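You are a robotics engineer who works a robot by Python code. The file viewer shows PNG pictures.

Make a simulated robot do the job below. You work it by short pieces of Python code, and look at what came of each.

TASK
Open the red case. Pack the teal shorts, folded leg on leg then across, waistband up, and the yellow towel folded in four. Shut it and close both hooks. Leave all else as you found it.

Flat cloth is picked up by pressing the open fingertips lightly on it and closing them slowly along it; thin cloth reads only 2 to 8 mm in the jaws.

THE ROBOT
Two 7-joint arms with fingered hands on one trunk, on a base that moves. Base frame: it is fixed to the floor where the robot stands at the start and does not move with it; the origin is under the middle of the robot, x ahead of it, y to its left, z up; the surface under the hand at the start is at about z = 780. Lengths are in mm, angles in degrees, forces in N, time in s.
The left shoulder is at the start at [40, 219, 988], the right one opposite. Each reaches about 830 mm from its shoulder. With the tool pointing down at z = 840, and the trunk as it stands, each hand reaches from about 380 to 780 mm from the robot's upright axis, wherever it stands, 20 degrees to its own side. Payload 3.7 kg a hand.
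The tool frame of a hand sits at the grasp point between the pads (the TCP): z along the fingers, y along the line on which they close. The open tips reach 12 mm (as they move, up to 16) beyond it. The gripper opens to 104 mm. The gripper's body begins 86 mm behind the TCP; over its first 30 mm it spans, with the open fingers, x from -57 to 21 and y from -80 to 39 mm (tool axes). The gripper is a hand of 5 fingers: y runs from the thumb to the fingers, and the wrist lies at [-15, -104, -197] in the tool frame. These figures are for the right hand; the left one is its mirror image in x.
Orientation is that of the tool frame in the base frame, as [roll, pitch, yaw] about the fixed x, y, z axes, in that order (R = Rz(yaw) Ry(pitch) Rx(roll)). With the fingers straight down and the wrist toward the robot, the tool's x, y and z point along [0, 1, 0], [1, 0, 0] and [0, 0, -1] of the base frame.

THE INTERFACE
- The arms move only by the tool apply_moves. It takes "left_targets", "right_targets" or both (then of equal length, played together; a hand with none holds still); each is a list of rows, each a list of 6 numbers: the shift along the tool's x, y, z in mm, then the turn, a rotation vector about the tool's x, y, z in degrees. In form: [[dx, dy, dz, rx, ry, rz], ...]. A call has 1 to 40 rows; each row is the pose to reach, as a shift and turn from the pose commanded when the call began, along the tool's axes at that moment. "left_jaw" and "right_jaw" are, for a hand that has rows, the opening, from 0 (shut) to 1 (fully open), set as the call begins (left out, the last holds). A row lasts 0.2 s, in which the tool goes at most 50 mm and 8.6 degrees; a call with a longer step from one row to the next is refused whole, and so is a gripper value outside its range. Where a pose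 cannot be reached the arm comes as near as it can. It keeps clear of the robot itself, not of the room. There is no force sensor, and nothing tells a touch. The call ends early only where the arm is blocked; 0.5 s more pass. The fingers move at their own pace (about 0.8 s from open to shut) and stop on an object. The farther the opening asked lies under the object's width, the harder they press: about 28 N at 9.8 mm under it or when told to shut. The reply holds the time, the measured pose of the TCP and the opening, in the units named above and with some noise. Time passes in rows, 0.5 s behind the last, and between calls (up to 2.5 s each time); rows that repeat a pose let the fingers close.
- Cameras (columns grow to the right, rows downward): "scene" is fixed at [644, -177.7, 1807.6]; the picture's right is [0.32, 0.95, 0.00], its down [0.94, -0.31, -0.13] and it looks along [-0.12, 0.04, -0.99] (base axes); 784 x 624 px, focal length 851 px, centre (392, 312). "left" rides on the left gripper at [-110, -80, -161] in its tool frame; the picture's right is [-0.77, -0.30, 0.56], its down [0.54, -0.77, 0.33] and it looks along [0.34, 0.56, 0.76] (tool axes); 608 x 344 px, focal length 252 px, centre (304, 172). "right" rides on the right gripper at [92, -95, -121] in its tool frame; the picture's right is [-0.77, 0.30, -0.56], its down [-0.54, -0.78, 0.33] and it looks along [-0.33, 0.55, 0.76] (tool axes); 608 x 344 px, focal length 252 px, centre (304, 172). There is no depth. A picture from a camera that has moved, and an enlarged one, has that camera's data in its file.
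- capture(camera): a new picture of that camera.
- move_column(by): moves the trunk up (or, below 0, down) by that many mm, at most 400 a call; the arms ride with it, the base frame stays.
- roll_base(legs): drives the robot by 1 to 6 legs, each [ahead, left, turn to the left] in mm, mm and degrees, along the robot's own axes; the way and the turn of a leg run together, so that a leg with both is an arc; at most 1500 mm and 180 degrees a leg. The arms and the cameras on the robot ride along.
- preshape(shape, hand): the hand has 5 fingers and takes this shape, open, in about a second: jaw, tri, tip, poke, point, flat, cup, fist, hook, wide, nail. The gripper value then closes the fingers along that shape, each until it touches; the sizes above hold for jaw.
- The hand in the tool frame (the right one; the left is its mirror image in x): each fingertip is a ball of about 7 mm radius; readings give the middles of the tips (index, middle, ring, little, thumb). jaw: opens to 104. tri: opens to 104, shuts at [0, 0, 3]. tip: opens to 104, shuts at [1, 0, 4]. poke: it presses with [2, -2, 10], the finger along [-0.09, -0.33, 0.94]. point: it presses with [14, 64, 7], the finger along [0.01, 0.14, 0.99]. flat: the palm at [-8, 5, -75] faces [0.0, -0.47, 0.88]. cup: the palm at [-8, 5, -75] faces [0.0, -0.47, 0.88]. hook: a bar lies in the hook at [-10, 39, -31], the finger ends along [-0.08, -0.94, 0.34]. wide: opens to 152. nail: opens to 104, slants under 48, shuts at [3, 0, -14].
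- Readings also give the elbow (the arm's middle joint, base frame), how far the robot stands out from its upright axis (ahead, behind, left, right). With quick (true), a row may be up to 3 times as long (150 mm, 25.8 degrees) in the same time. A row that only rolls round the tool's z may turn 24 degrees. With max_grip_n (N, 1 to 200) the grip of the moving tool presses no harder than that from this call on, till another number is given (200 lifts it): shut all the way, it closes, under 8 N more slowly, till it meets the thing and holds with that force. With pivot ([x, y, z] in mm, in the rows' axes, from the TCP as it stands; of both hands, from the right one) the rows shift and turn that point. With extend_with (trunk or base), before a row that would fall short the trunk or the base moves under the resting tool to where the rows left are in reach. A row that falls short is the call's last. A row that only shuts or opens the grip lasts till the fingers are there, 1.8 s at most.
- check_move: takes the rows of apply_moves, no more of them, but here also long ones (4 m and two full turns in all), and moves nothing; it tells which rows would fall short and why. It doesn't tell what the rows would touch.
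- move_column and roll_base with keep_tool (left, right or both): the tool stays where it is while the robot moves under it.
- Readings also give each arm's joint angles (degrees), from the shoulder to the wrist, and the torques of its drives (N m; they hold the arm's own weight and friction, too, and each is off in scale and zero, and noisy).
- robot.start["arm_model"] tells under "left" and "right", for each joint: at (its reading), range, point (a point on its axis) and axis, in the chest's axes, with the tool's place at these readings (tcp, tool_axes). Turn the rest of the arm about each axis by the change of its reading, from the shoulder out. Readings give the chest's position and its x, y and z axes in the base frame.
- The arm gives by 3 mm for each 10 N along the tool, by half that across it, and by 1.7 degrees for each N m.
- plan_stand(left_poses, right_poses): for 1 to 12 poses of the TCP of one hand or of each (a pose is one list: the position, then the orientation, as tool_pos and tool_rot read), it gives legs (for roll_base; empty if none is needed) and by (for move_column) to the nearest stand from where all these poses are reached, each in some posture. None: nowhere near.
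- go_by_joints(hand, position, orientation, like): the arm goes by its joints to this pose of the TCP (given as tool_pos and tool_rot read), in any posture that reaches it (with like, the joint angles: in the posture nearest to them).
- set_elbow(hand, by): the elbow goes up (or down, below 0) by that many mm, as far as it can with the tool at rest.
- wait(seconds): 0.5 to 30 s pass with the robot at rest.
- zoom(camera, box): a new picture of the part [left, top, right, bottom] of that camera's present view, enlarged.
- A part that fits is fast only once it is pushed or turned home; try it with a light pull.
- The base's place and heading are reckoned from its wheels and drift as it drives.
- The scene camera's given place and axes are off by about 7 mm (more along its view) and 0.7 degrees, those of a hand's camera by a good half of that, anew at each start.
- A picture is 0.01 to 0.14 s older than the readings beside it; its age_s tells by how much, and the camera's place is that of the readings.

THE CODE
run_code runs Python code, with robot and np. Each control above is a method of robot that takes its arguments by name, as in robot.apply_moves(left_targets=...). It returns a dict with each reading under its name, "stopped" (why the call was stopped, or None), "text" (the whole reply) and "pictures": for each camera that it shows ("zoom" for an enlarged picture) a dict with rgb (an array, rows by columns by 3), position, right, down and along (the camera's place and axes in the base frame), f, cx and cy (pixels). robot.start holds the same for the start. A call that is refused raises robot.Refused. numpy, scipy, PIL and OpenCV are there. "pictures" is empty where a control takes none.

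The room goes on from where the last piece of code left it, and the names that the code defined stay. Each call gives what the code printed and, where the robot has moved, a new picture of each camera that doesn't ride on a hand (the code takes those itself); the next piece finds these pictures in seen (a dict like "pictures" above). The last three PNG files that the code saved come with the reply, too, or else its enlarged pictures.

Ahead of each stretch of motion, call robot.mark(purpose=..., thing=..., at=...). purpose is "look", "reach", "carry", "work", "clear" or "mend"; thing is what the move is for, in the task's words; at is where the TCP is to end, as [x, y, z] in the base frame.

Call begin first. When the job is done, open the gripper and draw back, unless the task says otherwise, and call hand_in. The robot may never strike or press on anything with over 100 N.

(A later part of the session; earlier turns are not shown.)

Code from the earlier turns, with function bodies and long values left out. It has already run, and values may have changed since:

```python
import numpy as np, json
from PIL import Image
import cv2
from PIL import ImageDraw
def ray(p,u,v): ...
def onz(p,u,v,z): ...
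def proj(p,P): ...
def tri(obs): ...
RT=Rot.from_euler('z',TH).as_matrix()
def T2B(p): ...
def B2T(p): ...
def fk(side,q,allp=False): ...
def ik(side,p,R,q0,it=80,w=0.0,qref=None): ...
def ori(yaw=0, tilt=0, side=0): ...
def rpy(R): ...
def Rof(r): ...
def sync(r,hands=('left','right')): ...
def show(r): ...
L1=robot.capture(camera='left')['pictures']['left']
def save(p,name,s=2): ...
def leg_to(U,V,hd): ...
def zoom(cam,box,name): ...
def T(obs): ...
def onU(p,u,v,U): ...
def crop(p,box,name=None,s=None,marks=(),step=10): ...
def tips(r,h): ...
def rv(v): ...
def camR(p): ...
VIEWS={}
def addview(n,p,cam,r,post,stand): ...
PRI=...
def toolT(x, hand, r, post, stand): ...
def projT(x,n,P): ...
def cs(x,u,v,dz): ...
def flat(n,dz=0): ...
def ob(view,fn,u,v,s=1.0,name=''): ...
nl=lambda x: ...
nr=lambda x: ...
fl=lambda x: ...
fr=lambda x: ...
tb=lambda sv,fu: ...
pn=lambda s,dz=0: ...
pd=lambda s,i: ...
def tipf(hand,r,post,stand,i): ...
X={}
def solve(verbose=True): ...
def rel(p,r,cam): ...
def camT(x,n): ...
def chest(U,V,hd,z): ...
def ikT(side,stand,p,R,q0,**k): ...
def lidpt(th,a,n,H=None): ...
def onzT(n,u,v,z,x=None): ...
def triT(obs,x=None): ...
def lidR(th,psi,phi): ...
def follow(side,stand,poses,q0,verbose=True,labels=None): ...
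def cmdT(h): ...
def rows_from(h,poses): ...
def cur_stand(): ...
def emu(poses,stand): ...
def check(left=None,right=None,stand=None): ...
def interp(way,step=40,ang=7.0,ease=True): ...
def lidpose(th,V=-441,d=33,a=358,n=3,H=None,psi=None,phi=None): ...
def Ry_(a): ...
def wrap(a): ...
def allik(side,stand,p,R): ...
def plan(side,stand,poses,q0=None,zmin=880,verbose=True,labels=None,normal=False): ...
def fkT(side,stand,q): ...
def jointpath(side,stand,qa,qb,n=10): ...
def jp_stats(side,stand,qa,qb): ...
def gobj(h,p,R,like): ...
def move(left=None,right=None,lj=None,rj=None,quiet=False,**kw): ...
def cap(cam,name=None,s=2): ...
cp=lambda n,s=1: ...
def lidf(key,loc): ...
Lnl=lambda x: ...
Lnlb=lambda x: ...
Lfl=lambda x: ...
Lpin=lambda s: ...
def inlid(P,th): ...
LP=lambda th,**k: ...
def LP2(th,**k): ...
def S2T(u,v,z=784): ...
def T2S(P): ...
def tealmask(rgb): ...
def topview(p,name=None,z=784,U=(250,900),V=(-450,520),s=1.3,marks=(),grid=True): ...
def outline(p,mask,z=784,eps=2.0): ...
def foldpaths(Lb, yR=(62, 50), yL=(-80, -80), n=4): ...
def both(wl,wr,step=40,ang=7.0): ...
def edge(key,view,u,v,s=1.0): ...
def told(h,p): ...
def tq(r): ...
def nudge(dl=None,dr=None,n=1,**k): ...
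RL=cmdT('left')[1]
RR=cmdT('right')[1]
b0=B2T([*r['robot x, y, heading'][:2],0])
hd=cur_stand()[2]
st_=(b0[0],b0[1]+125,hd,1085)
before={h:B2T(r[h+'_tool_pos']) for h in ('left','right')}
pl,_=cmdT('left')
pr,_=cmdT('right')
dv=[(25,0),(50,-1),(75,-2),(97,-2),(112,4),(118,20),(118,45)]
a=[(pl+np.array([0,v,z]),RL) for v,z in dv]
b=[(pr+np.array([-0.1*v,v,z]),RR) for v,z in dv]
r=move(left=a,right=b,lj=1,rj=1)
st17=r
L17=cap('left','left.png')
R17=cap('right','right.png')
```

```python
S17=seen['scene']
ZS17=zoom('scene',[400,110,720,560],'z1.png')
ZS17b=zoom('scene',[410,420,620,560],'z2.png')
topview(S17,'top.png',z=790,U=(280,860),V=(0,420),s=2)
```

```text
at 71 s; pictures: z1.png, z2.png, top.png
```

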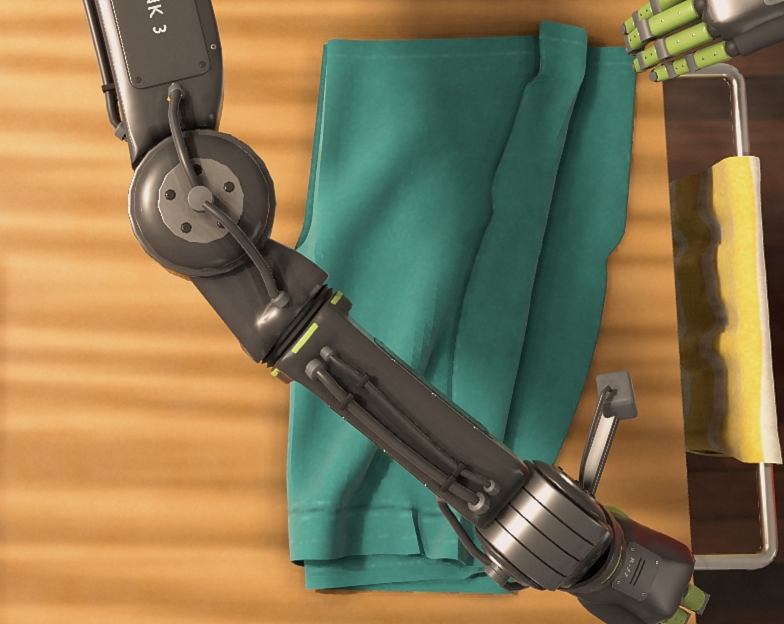

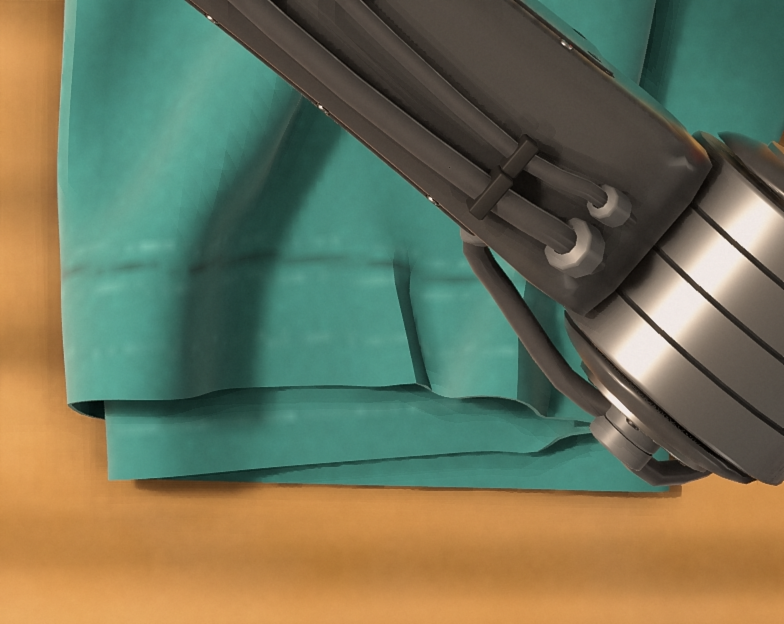

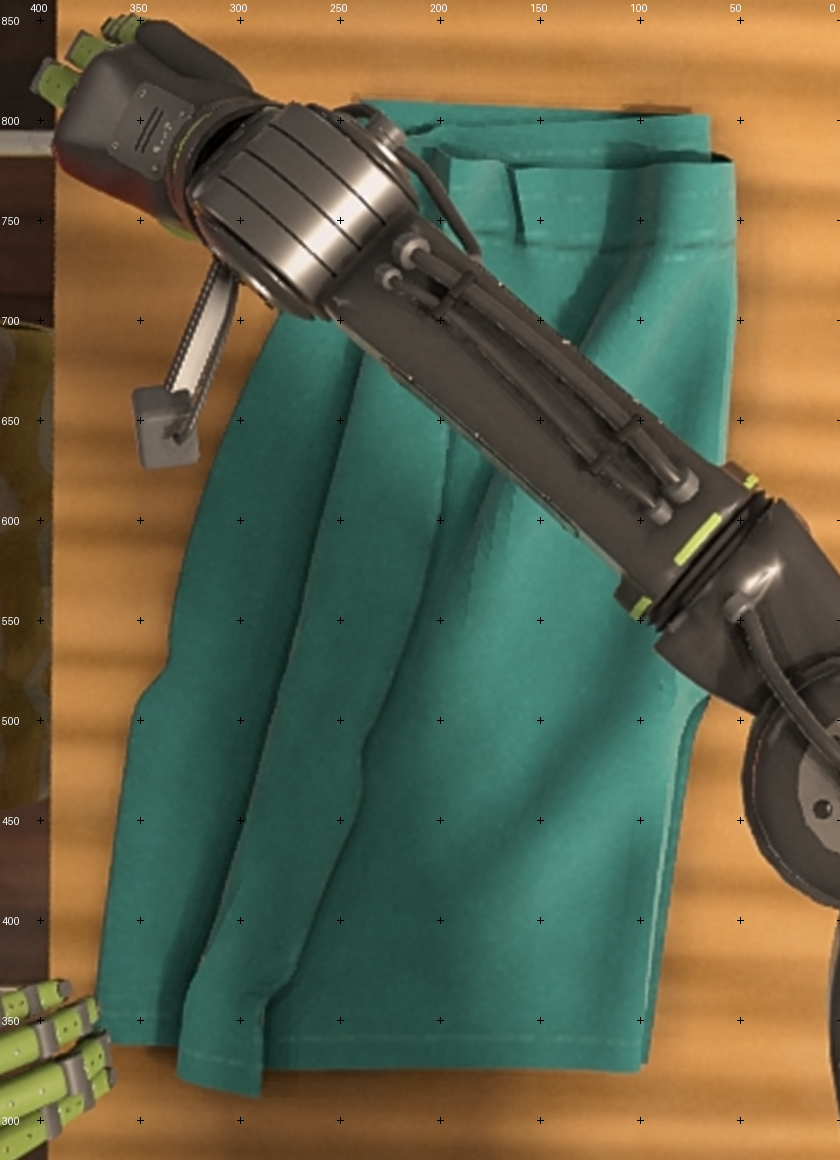

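```python
def tippose(h,tip,P,R): return (told(h,P)-R@np.array(tip),R)
TLm=[10.5,59.0,3.8]; TRt=[0,-59.3,2.7]
RLs=ori(-85,-22); RRs=ori(72,25)
sL=lambda V,z,U=385:tippose('left',TLm,[U,V,z],RLs); sR=lambda V,z,U=715:tippose('right',TRt,[U,V,z],RRs)
robot.mark(purpose='mend',thing='teal shorts (turn out the folded-back side edge)',at=list(T2B(sL(245,793)[0])))
a,b=both([sL(300,850),sL(245,825)],[sR(200,850),sR(160,825)])
c=check(left=a+[sL(245,793),sL(390,793)],right=b+[sR(160,793),sR(310,793)])
if 'every' in c['text']:
    r=move(left=a,right=b); st18=r
    L18=cap('left','left.png');R18=cap('right','right.png')
    topview(cap('scene'),'top.png',z=790,U=(280,860),V=(0,420),s=2)
```

```text
every row is in reach
left fingertips at the last pose, as now bent (base frame): [[469.0, 256.0, 797.0], [486.0, 253.0, 795.0], [502.0, 247.0, 799.0], [516.0, 242.0, 817.0], [498.0, 362.0, 841.0]]
right fingertips at the last pose, as now bent (base frame): [[842.0, 152.0, 838.0], [856.0, 143.0, 837.0], [868.0, 132.0, 841.0], [875.0, 115.0, 857.0], [784.0, 61.0, 789.0]]
t 73.3 stopped: None | base [82.9, 62.1, 16.7] T [60.4 84.2] chest z 1085.8
  left T [371.8 293.8 853.2] rpyT [-157.9    0.1    5.1] w 101.4 q [ 87.9  17.6 -89.5 102.3  96.6 -78.  -35.6] elbowT [ 178.7  530.3 1075.9]
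  right T [745.6 193.7 847.6] rpyT [155.1   0.1 162.1] w 101.6 q [ 63.4  58.7 -68.3  76.5 116.1 -31.4 -45.4] elbowT [ 500.8 -191.3 1011.8]
   err left [ 0.1 -1.1 -0.2] w 101.4
   err right [-0.2 -0.7 -0.4] w 101.6
at 73 s; pictures: scene, left.png, right.png, top.png
```

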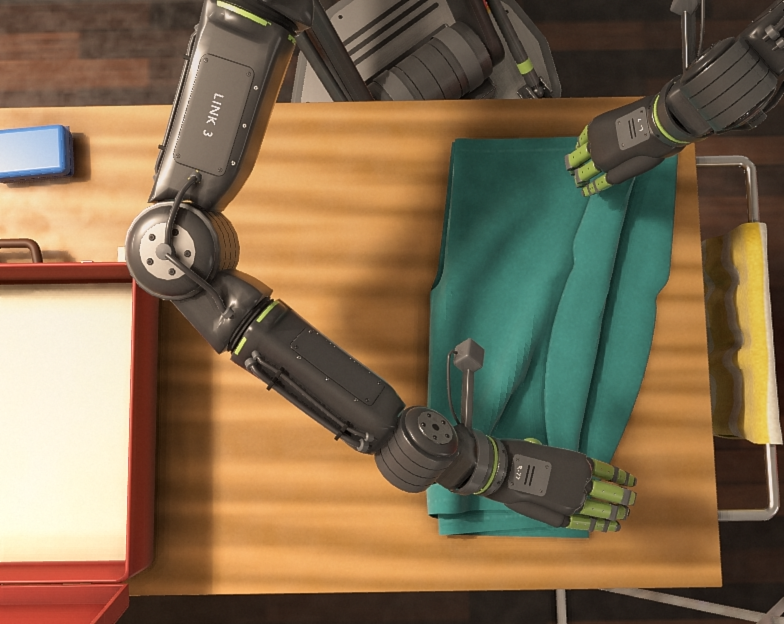

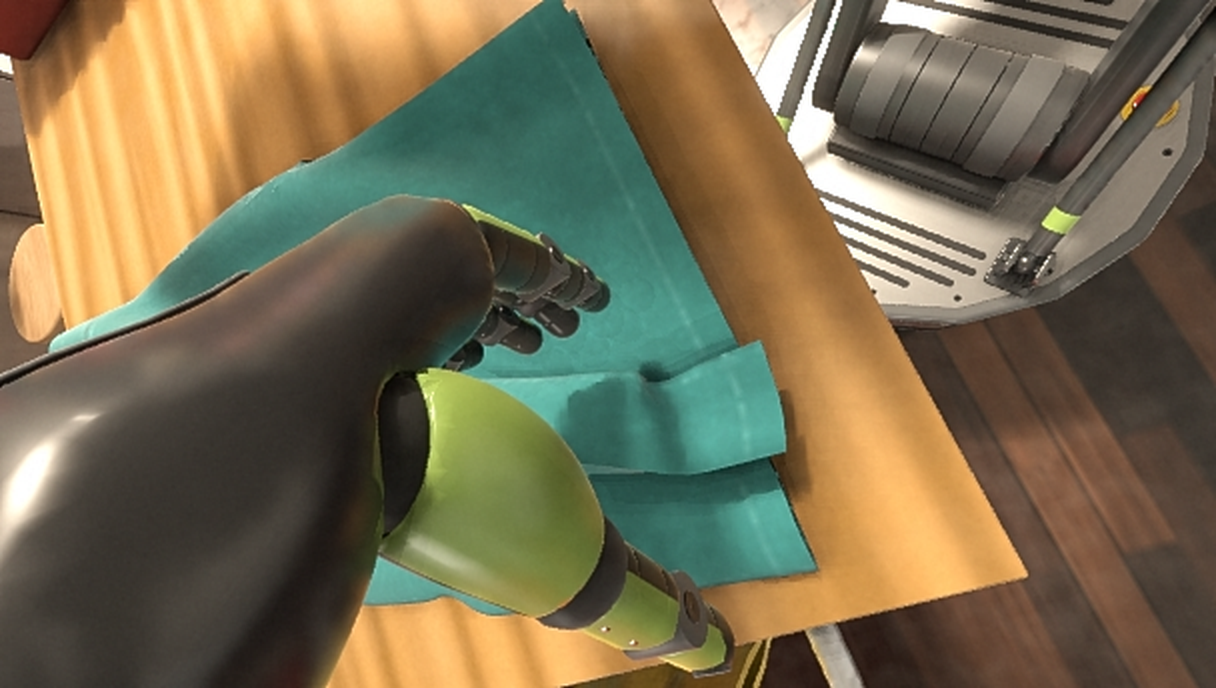

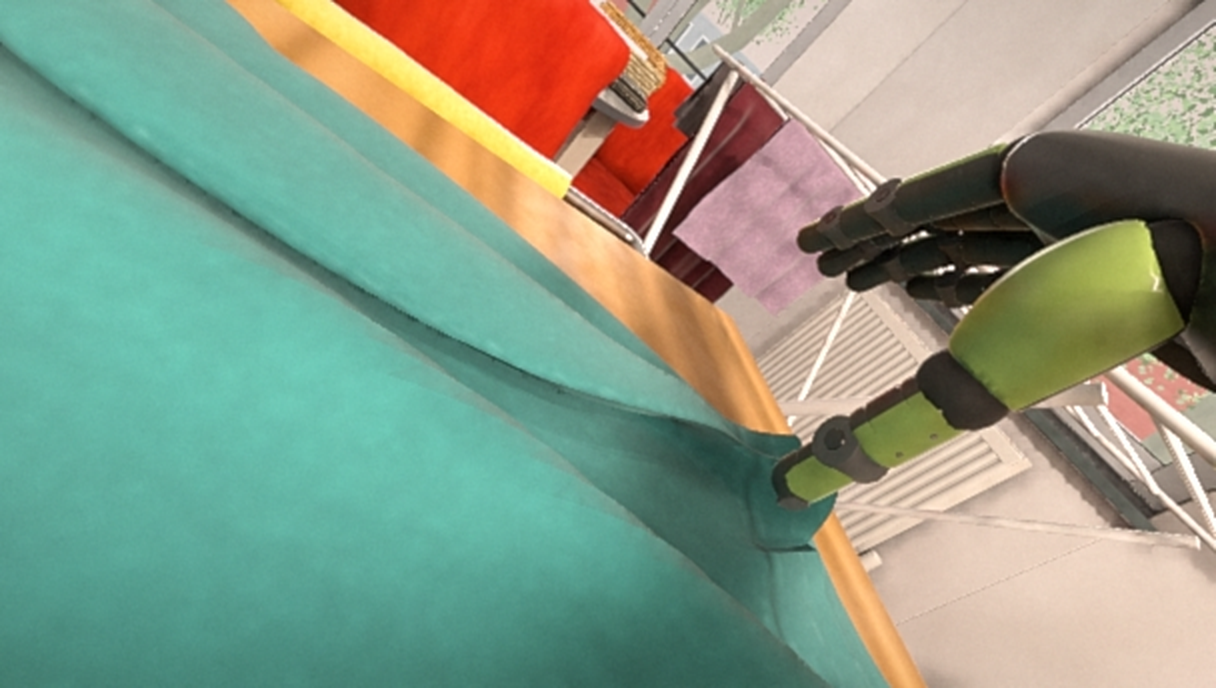

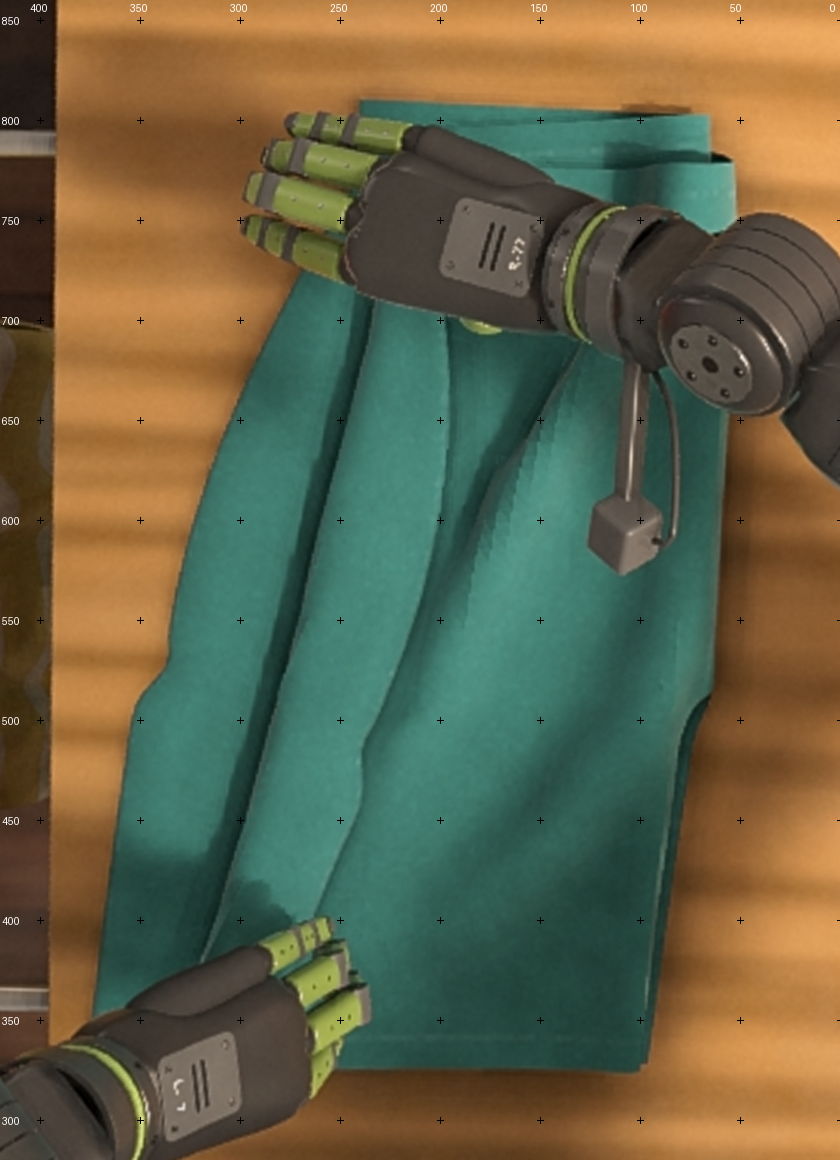

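```python
a,b=both([sL(247,803),sL(250,793.5)],[sR(165,803,U=680),sR(168,794,U=675)],step=18)
r=move(left=a,right=b,quiet=True); tq(r)
ZL=zoom('left',[240,90,440,260],'z1.png'); ZR=zoom('right',[250,140,460,290],'z2.png')
```

```text
err left [-0.5 -0.4 -0. ] w 101.1
   err right [ 0.2 -0.  -0.2] w 101.6
left tq [21.03, -0.62, 4.67, 0.3, 0.32, 0.18, -0.03] tips [[-6.0, 58.7, 1.1], [11.1, 59.0, 4.4], [28.2, 59.7, -0.4], [42.8, 55.3, -18.2], [0.1, -58.7, 1.4]]
right tq [12.33, 4.69, 7.85, 0.97, 0.25, 0.86, -0.1] tips [[5.9, 58.8, 2.9], [-11.4, 58.9, 3.7], [-26.6, 58.5, 0.1], [-42.8, 56.6, -19.3], [-0.1, -60.3, 2.0]]
at 75 s; pictures: scene, z1.png, z2.png
```

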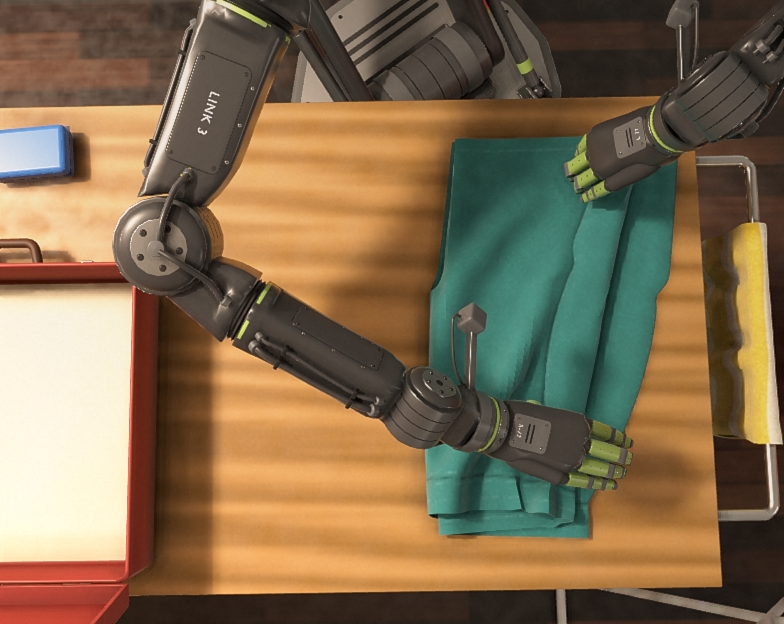

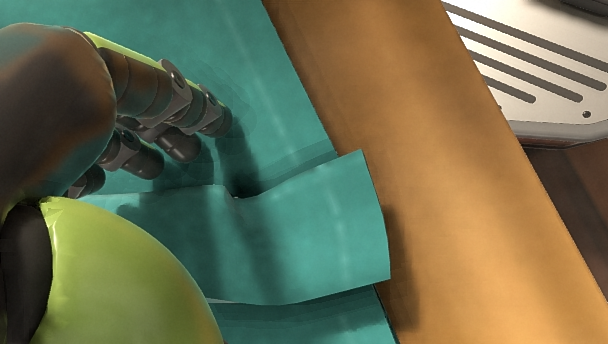

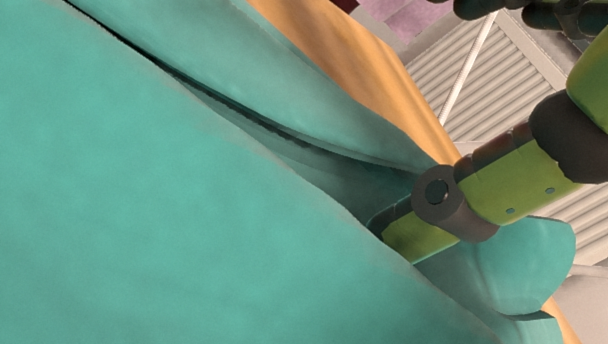

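```python
a,b=both([sL(265,792.8),sL(325,793.5)],[sR(185,793.5,U=675),sR(250,795,U=675)],step=16)
r=move(left=a,right=b,quiet=True)
ZL=zoom('left',[240,90,440,300],'z1.png'); ZR=zoom('right',[150,80,480,300],'z2.png')
```

```text
err left [-0.1 -0.   0.3] w 101.4
   err right [-0.2 -0.1 -0.4] w 101.6
at 77 s; pictures: scene, z1.png, z2.png
```

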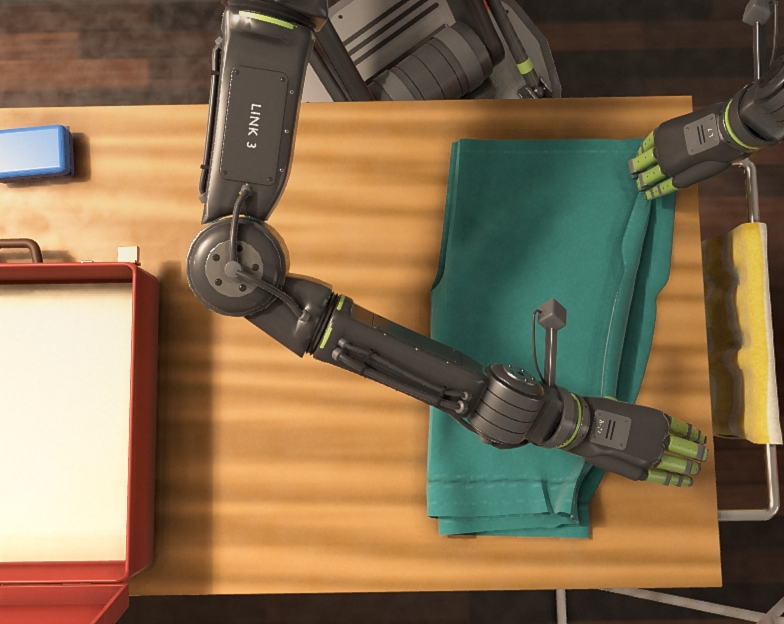

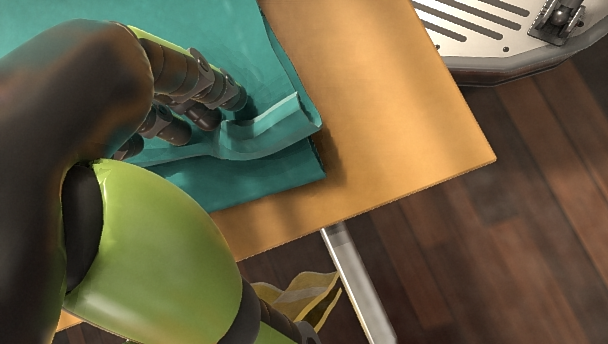

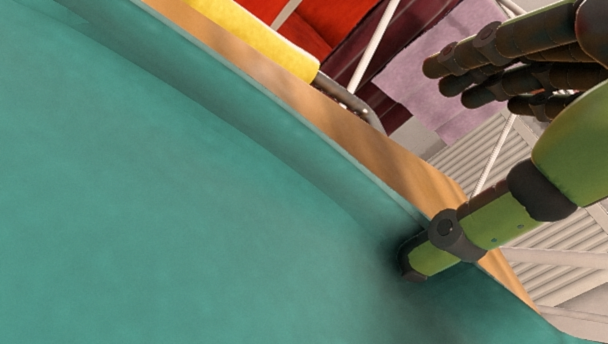

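```python
a,b=both([sL(365,795),sL(380,803),sL(385,835)],[sR(290,797,U=675),sR(308,805,U=675),sR(313,835,U=675)],step=16)
r=move(left=a,right=b,quiet=True); st19=r
L19=cap('left','left.png');R19=cap('right','right.png')
topview(cap('scene'),'top.png',z=786,U=(280,860),V=(0,420),s=2)
```

```text
err left [-0.2  0.1 -0.2] w 101.4
   err right [ 0.   0.8 -0.3] w 101.6
at 79 s; pictures: scene, left.png, right.png, top.png
```

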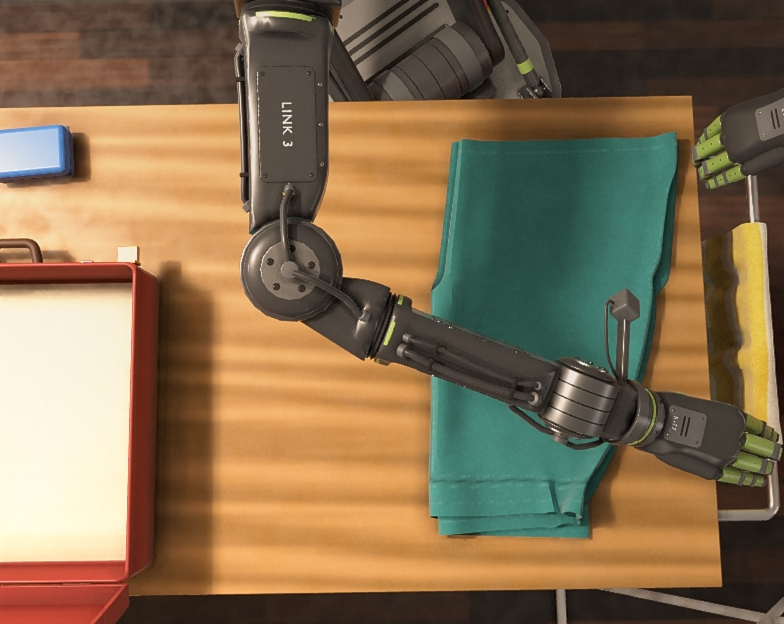

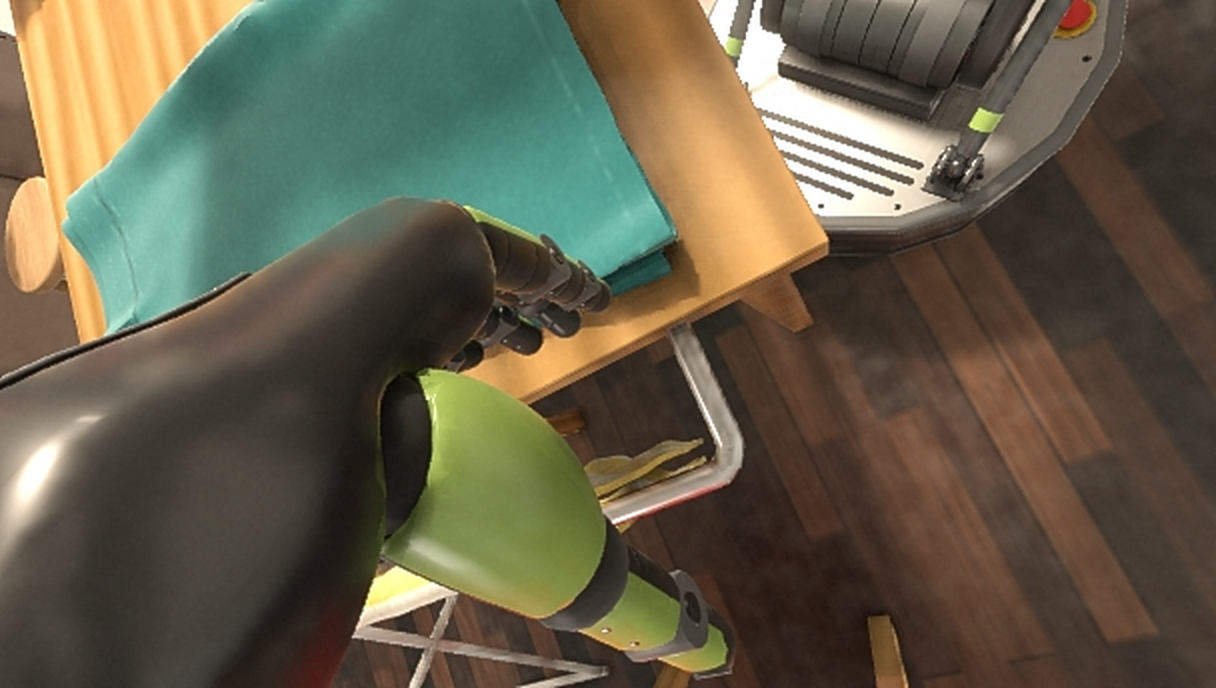

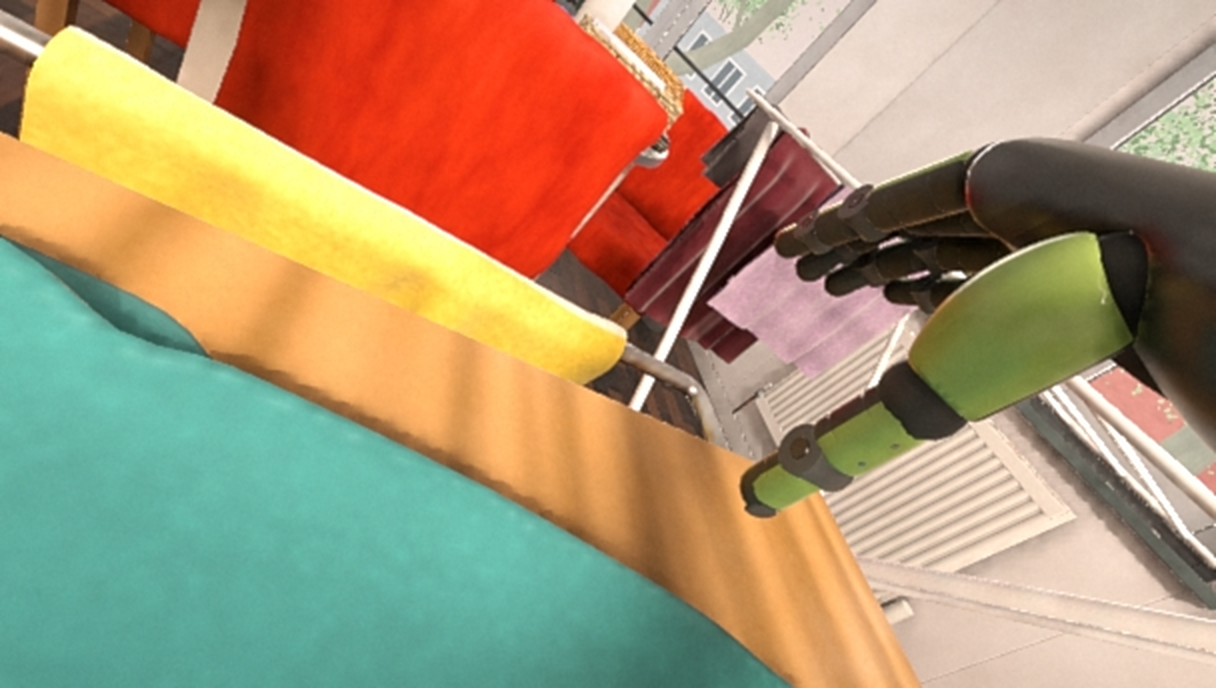

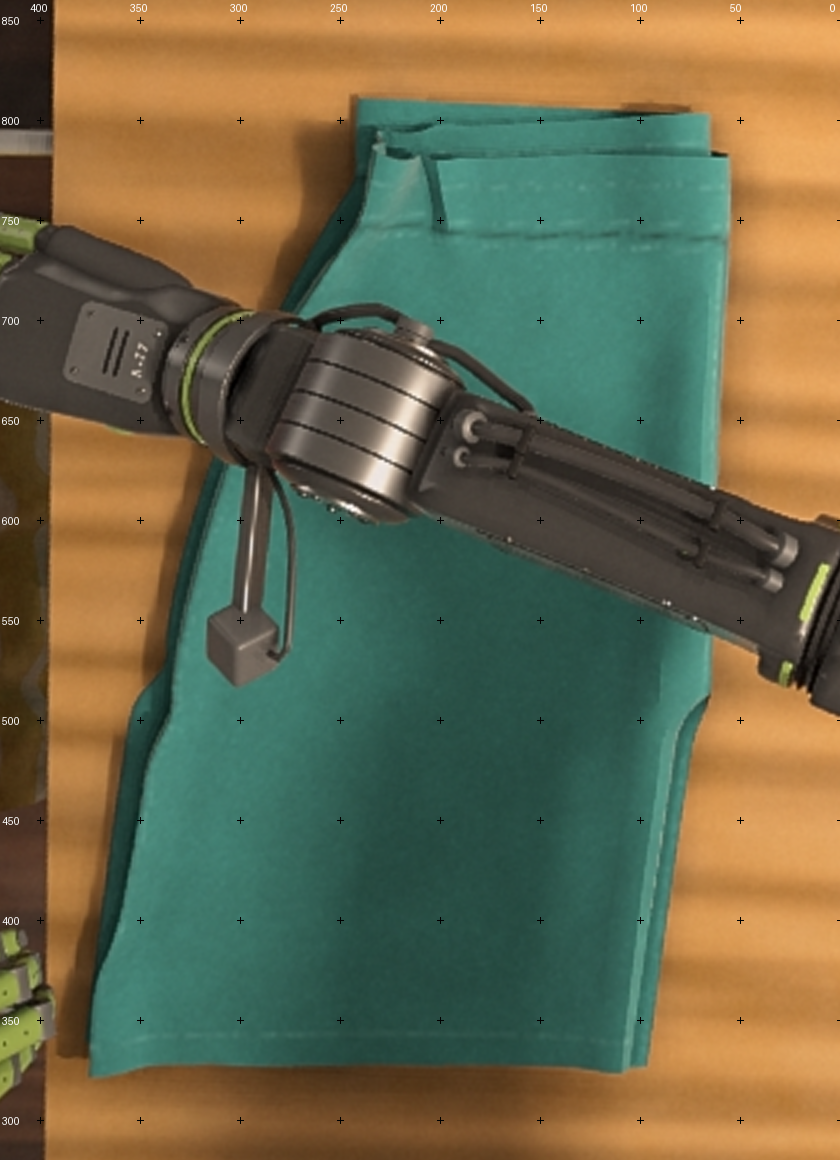

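```python
S19=seen['scene']
ZL19=zoom('left',[270,190,390,280],'z1.png')
crop(L17,(150,230,400,344),'a.png',5)
crop(L1,(280,100,380,320),'b.png',4)
PRI['s4']=(X['s3'].copy(),[6,6,.6]); 
def addfree(n,p,cam,r,stand):
    PRI['p'+n]=(np.zeros(6),[4]*3+[.4]*3); addview(n,p,cam,r,'p'+n,stand); X.setdefault('p'+n,np.zeros(6)); X.setdefault('s%d'%stand,PRI['s%d'%stand][0].copy())
addfree('L17',L17,'left',st17,4); addfree('L19',L19,'left',st19,4); addfree('R19',R19,'right',st19,4); addfree('R17',R17,'right',st17,4); addfree('L18',L18,'left',st18,4)
addview('ZL19',ZL19,'left',st19,'pL19',4)
print('leg foot',onzT('L17',915/2,513/2,0),onzT('L19',805/2,328/2,0))
for z in (150,200,250): print('base edge z',z,[onzT('L17',u/2,v/2,z)[:2].round() for u,v in ((815,240),(860,390),(950,435),(1030,445),(1130,430),(1200,385),(1090,58))])
```

```text
a.png box (150, 230, 400, 344) scale 5
b.png box (280, 100, 380, 320) scale 4
leg foot [307.1 381.6   0. ] [307.2 385.1   0. ]
base edge z 150 [array([271., -80.]), array([302., 207.]), array([220., 307.]), array([143., 346.]), array([ 46., 357.]), array([-33., 328.]), array([-177., -165.])]
base edge z 200 [array([271., -48.]), array([300., 222.]), array([222., 317.]), array([150., 353.]), array([ 59., 363.]), array([-15., 336.]), array([-150., -127.])]
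base edge z 250 [array([270., -16.]), array([298., 237.]), array([225., 326.]), array([158., 360.]), array([ 72., 370.]), array([  2., 344.]), array([-124.,  -90.])]
at 79 s; pictures: z1.png, a.png, b.png
```

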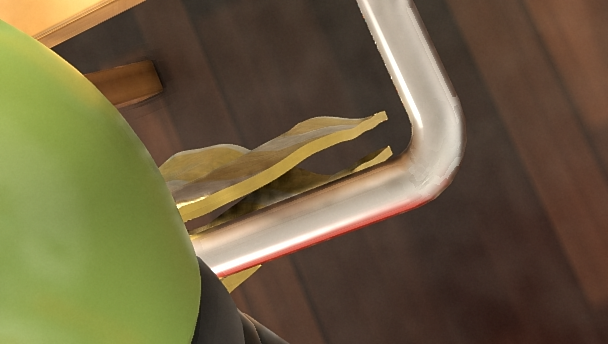

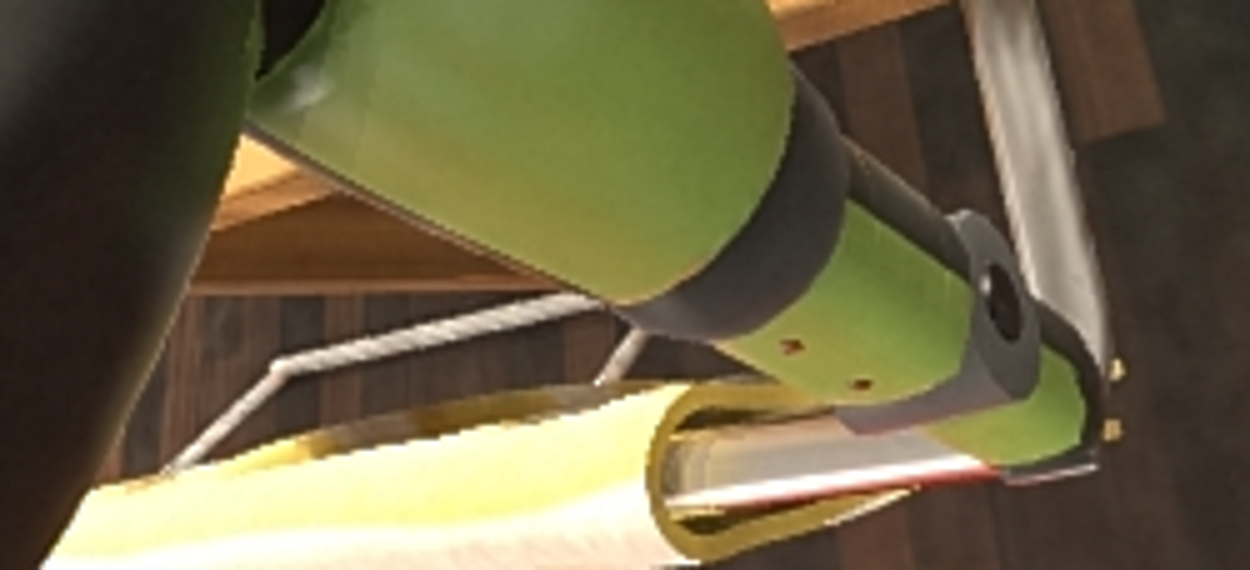

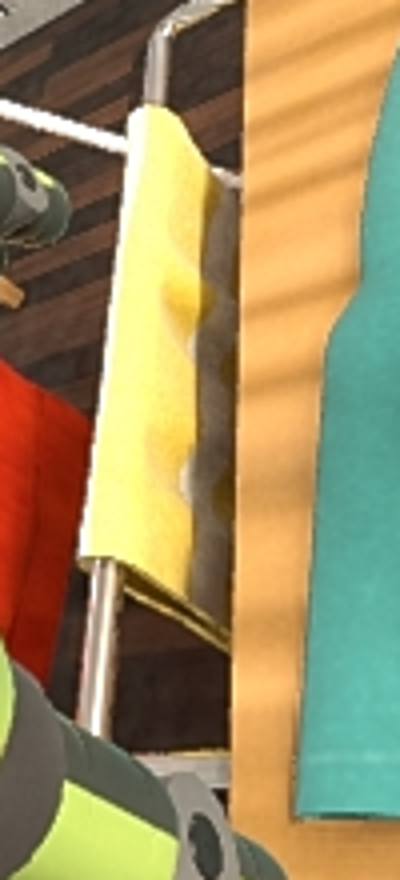

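```python
def onUT(n,u,v,U):
    p=VIEWS[n][0];o,R=camT(X,n); d=R@np.array([(u-p['cx'])/p['f'],(v-p['cy'])/p['f'],1]); return o+d*(U-o[0])/d[0]
for (a,b),(c,d) in (((385,115),(1120,368)),((390,150),(1115,430))):
    print(triT([('ZL19',a,b),('L17',150+c/5,230+d/5)]),[onUT('ZL19',a,b,U) for U in (430,440)],onUT('L17',150+c/5,230+d/5,437))
print('towel top near',triT([('S',757,222),('L17',150+650/5,230+465/5),('R19',70/2,30/2)]),triT([('S',757,222),('L1',280+100/4,100+555/4)]))
print('towel top far',triT([('S',773,444),('R19',626/2,335/2),('R17',557/2,98/2)]))
def shortspath(yaw=25):
    oR=lambda t:ori(yaw,t); oL=lambda t:ori(-yaw,t)
    pk=[(565,795,0),(565,1000,5),(590,1125,15)]
    dr=[(590,1125,15),(770,1125,25),(790,1010,25),(700,900,12),(598,805,-5)]
    Rr=[(np.array([u,112,z],float),oR(t)) for u,z,t in pk]+[(np.array([u,-551,z],float),oR(t)) for u,z,t in dr]
    Ll=[(np.array([u,305,z],float),oL(t)) for u,z,t in pk]+[(np.array([u,-358,z],float),oL(t)) for u,z,t in dr]
    return Ll,Rr
Ll,Rr=shortspath()
for U1,U2,z in ((30,50,1085),(30,50,1150),(30,50,1200)):
    sts=[(U1,208,0,z)]*3+[(U2,-455,0,z)]*5; print(sts[0]); plan('right',sts,Rr,normal=True)
```

```text
(array([425.6, 468.4, 547.8]), array([0.4, 0.4])) [array([430. , 469.6, 533. ]), array([440. , 471.8, 497.3])] [437.  468.3 515.5]
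(array([427.8, 484. , 558.9]), array([0.2, 0.2])) [array([430. , 484.6, 551.1]), array([440. , 487.9, 516.8])] [437.  485.3 534.9]
towel top near (array([441.4, 471. , 769.4]), array([7. , 2.4, 6.4])) (array([435.3, 472.1, 770.4]), array([1.1, 1.1]))
towel top far (array([714.6, 464.8, 769.3]), array([9.3, 5.5, 4. ]))
(30, 208, 0, 1085)
   0 [565. 112. 795.] [ 71.  38. -82. 100.  51. -60.  42.] mg 40 el [ 317. -191. 1003.] wr [477.  54. 992.]
   1 [ 565.  112. 1000.] [ 90.  39. -71. 103.  68. -76.  39.] mg 39 el [ 327. -196. 1092.] wr [ 461.   47. 1187.]
   2 [ 590.  112. 1125.] [100.  36. -65.  95.  72. -76.  34.] mg 39 el [ 329. -184. 1141.] wr [ 459.   34. 1288.]
   3 [ 590. -551. 1125.] [100.  38. -64. 100.  72. -78.  37.] mg 37 el [ 344. -854. 1139.] wr [ 459. -629. 1288.]
   4 [ 770. -551. 1125.] [ 96.  21. -64.  57.  69. -56.  10.] mg 40 el [ 388. -772. 1129.] wr [ 615. -640. 1260.]
   5 [ 790. -551. 1010.] [ 84.  22. -64.  59.  63. -46.  11.] mg 40 el [ 388. -777. 1065.] wr [ 635. -640. 1145.]
   6 [ 700. -551.  900.] [ 77.  31. -72.  81.  57. -54.  27.] mg 40 el [ 364. -823. 1029.] wr [ 577. -625. 1071.]
   7 [ 598. -551.  805.] [ 71.  34. -77.  93.  57. -66.  35.] mg 40 el [ 349. -835. 1000.] wr [ 526. -601. 1011.]
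(30, 208, 0, 1150)
   0 [565. 112. 795.] [ 64.  37. -83.  95.  44. -53.  43.] mg 40 el [ 310. -183. 1036.] wr [477.  54. 992.]
   1 [ 565.  112. 1000.] [ 82.  41. -72. 106.  61. -71.  41.] mg 40 el [ 321. -202. 1120.] wr [ 461.   47. 1187.]
   2 [ 590.  112. 1125.] [ 91.  39. -66. 102.  65. -72.  37.] mg 40 el [ 326. -197. 1166.] wr [ 459.   34. 1288.]
   3 [ 590. -551. 1125.] [ 91.  41. -65. 107.  65. -74.  40.] mg 40 el [ 340. -867. 1164.] wr [ 459. -629. 1288.]
   4 [ 770. -551. 1125.] [ 88.  24. -64.  64.  63. -52.  14.] mg 40 el [ 385. -788. 1152.] wr [ 615. -640. 1260.]
   5 [ 790. -551. 1010.] [ 77.  23. -65.  61.  59. -40.  12.] mg 40 el [ 383. -781. 1094.] wr [ 635. -640. 1145.]
   6 [ 700. -551.  900.] [ 68.  30. -68.  79.  50. -50.  25.] mg 40 el [ 354. -816. 1049.] wr [ 577. -625. 1071.]
   7 [ 598. -551.  805.] [ 61.  32. -74.  89.  49. -62.  33.] mg 40 el [ 336. -825. 1021.] wr [ 526. -601. 1011.]
(30, 208, 0, 1200)
   0 [565. 112. 795.] [ 59.  34. -84.  89.  40. -48.  43.] mg 40 el [ 304. -173. 1062.] wr [477.  54. 992.]
   1 [ 565.  112. 1000.] [ 75.  41. -74. 107.  54. -67.  42.] mg 40 el [ 315. -203. 1143.] wr [ 461.   47. 1187.]
   2 [ 590.  112. 1125.] [ 85.  41. -67. 105.  59. -69.  39.] mg 40 el [ 321. -204. 1186.] wr [ 459.   34. 1288.]
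   3 [ 590. -551. 1125.] [ 84.  42. -66. 110.  59. -71.  42.] mg 40 el [ 335. -874. 1184.] wr [ 459. -629. 1288.]
   4 [ 770. -551. 1125.] [ 85.  27. -68.  67.  62. -46.  17.] mg 40 el [ 380. -798. 1182.] wr [ 615. -640. 1260.]
   5 [ 790. -551. 1010.] [ 74.  23. -70.  59.  58. -33.  14.] mg 40 el [ 379. -782. 1128.] wr [ 635. -640. 1145.]
   6 [ 700. -551.  900.] [ 65.  29. -74.  76.  48. -43.  28.] mg 40 el [ 351. -812. 1088.] wr [ 577. -625. 1071.]
   7 [ 598. -551.  805.] [ 60.  31. -80.  84.  47. -54.  34.] mg 40 el [ 335. -819. 1061.] wr [ 526. -601. 1011.]
at 79 s; pictures: none, as the robot has not moved
```

```python
robot.mark(purpose='reach',thing='teal shorts (mid-line)',at=list(T2B([565,208,795])))
r=robot.roll_base(legs=[leg_to(38,208,-1.0)]); show(r); sync(r)
OFFS={'left':np.array([-5,8,-1.]),'right':np.array([-5,10,3.])}
hL=(told('left',[563,302,835]),ori(-25)); hR=(told('right',[563,112,835]),ori(25))
a,b=both([hL],[hR])
c=check(left=a+[(hL[0]-[0,0,42],hL[1])],right=b+[(hR[0]-[0,0,42],hR[1])])
if 'every' in c['text']:
    r=move(left=a,right=b,lj=0.75,rj=0.75); st20=r
    L20=cap('left','left.png');R20=cap('right','right.png')
```

```text
t 81.4 stopped: None | base [98.5, 193.5, -18.9] T [ 35.8 214.2] chest z 1085.4
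  left T [493.  311.4 863.3] rpyT [-158.     0.2  -30.5] w 101.4 q [ 88.3  32.1 -87.4  94.1 101.3 -83.7 -58. ] elbowT [ 364.6  576.3 1079. ]
  right T [713.8  45.7 857.7] rpyT [154.9   0.  126.2] w 101.6 q [ 77.8  40.6 -86.7  72.8  94.6 -21.1 -13.7] elbowT [ 318.3 -204.8 1033.2]
every row is in reach
left fingertips at the last pose, as now bent (base frame): [[669.0, 65.0, 792.0], [681.0, 78.0, 790.0], [693.0, 90.0, 794.0], [699.0, 104.0, 812.0], [586.0, 150.0, 792.0]]
right fingertips at the last pose, as now bent (base frame): [[630.0, -60.0, 787.0], [632.0, -77.0, 786.0], [634.0, -93.0, 790.0], [634.0, -109.0, 809.0], [512.0, -81.0, 788.0]]
t 85.3 stopped: None | base [98.5, 193.5, -18.9] T [ 35.8 214.2] chest z 1085.1
  left T [568.3 294.9 835.8] rpyT [180.   -0.1  65. ] w 78.7 q [ 80.6  39.6 -87.3 104.4  55.4 -61.7  48.1] elbowT [ 339.9  611.4 1045. ]
  right T [567.9 101.9 831.9] rpyT [-179.9    0.2  115. ] w 78.7 q [ 87.   40.1 -96.2 103.1  59.1 -54.8  47.3] elbowT [ 324.8 -202.7 1070. ]
   err left [ 0.3  0.9 -0.2] w 78.7
   err right [-0.1 -0.1 -0.1] w 78.7
at 85 s; pictures: scene, left.png, right.png
```

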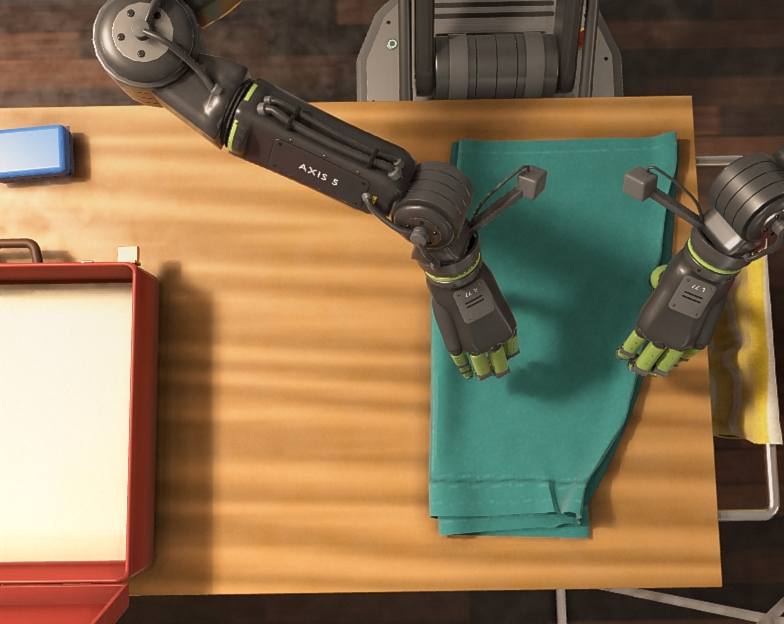

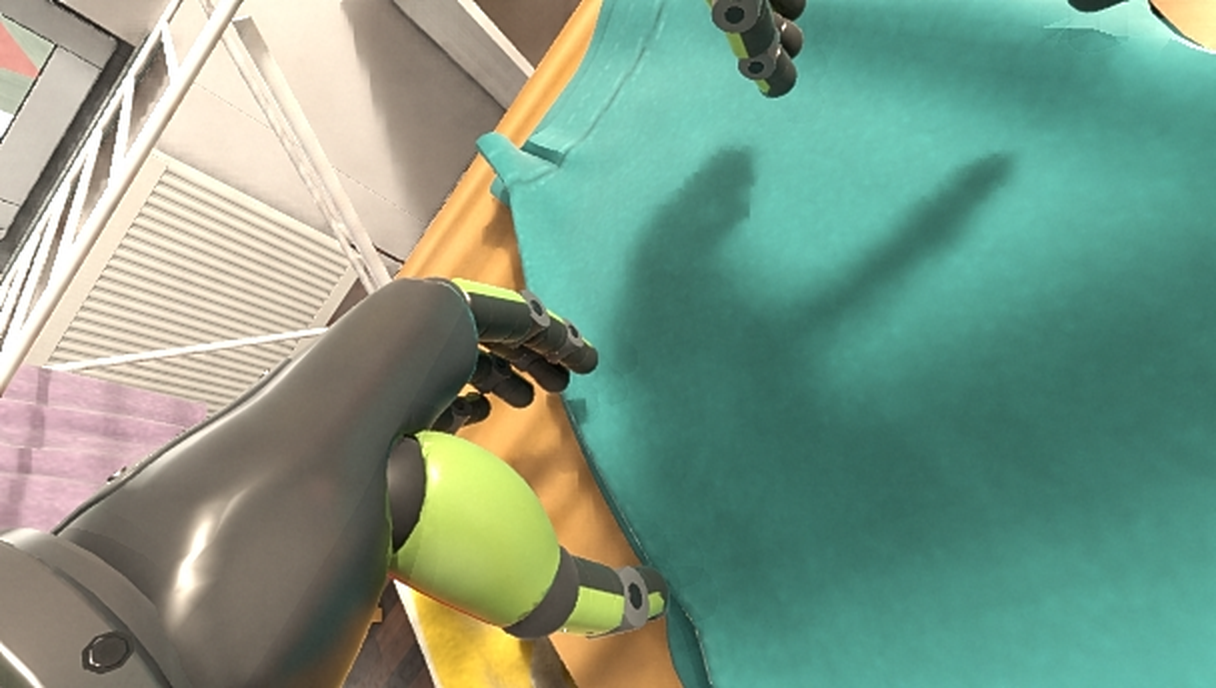

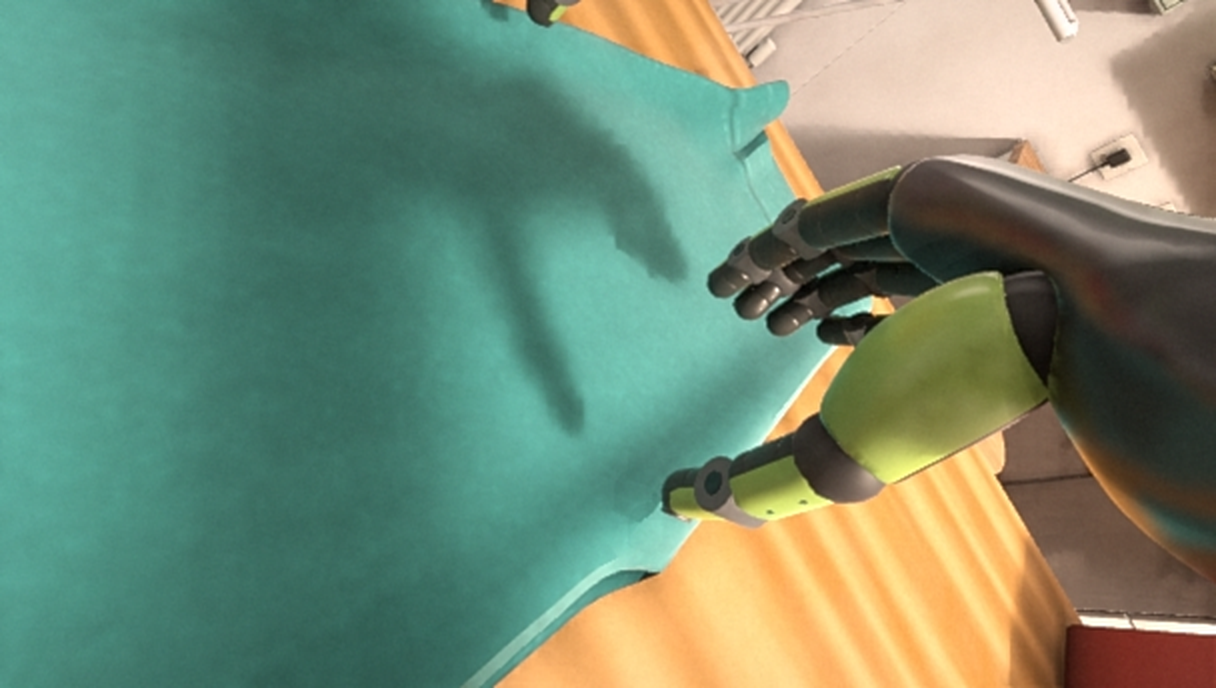

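```python
S20=seen['scene']
def hcam(p,cam,r):
    # hand camera pose in told table coordinates, with mount correction
    Rc=camR(p); pc=np.array(p['position'],float); tp=np.array(r[cam+'_tool_pos'],float);tR=Rof(r[cam+'_tool_rot'])
    lp=tR.T@(pc-tp)+X[cam][:3]; lR=rv(X[cam][3:])@tR.T@Rc
    return B2T(tp+tR@lp),RT.T@tR@lR
def hray(p,cam,r,u,v):
    o,R=hcam(p,cam,r); d=R@np.array([(u-p['cx'])/p['f'],(v-p['cy'])/p['f'],1]); return o,d/np.linalg.norm(d)
def honz(p,cam,r,u,v,z):
    o,d=hray(p,cam,r,u,v); return o+d*(z-o[2])/d[2]
def hproj(p,cam,r,P):
    o,R=hcam(p,cam,r); q=R.T@(np.array(P)-o); return np.array([p['cx']+p['f']*q[0]/q[2],p['cy']+p['f']*q[1]/q[2]])
def htop(p,cam,r,z,U,V,s=2,name=None,marks=(),off=(0,0,0)):
    W=int((V[1]-V[0])*s);H=int((U[1]-U[0])*s)
    uu,vv=np.meshgrid(U[1]-(np.arange(H)+.5)/s,V[1]-(np.arange(W)+.5)/s,indexing='ij')
    o,R=hcam(p,cam,r); o=o+np.array(off); q=(np.stack([uu,vv,np.full_like(uu,z)],-1)-o)@R; zz=np.maximum(q[...,2],1e-3)
    im=Image.fromarray(cv2.remap(p['rgb'],(p['cx']+p['f']*q[...,0]/zz-.5).astype(np.float32),(p['cy']+p['f']*q[...,1]/zz-.5).astype(np.float32),cv2.INTER_CUBIC)); d=ImageDraw.Draw(im)
    px=lambda u,v:((V[1]-v)*s,(U[1]-u)*s)
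    for u in range(int(np.ceil(U[0]/50)*50),U[1],50):
        for v in range(int(np.ceil(V[0]/50)*50),V[1],50):
            x,y=px(u,v); d.line([x-3,y,x+3,y],fill=(0,0,0));d.line([x,y-3,x,y+3],fill=(0,0,0))
        d.text((2,px(u,0)[1]-5),str(u),fill=(255,255,255))
    for v in range(int(np.ceil(V[0]/50)*50),V[1],50): d.text((px(0,v)[0]-10,2),str(v),fill=(255,255,255))
    for m in marks:
        x,y=px(m[0],m[1]); d.ellipse([x-5,y-5,x+5,y+5],outline=(255,0,255),width=2)
    if name: im.save(name)
    return im
def hcat(ims,name):
    im=Image.new('RGB',(sum(i.width for i in ims),max(i.height for i in ims))); x=0
    for i in ims: im.paste(i,(x,0)); x+=i.width
    im.save(name)
kw=dict(U=(420,880),V=(20,400),s=1.5)
hcat([topview(S19,z=785,**kw),htop(L20,'left',st20,785,off=OFFS['left'],marks=[B2T(t)+OFFS['left'] for t in tips(st20,'left')],**kw),htop(R20,'right',st20,785,off=OFFS['right'],marks=[B2T(t)+OFFS['right'] for t in tips(st20,'right')],**kw)],'top.png')
print('crotch',honz(R20,'right',st20,655/2,573/2,782-OFFS['right'][2]),S2T(432,290,782))
```

```text
crotch [528.6  44.6 779. ] [511.3  65.9 782. ]
at 85 s; pictures: top.png
```

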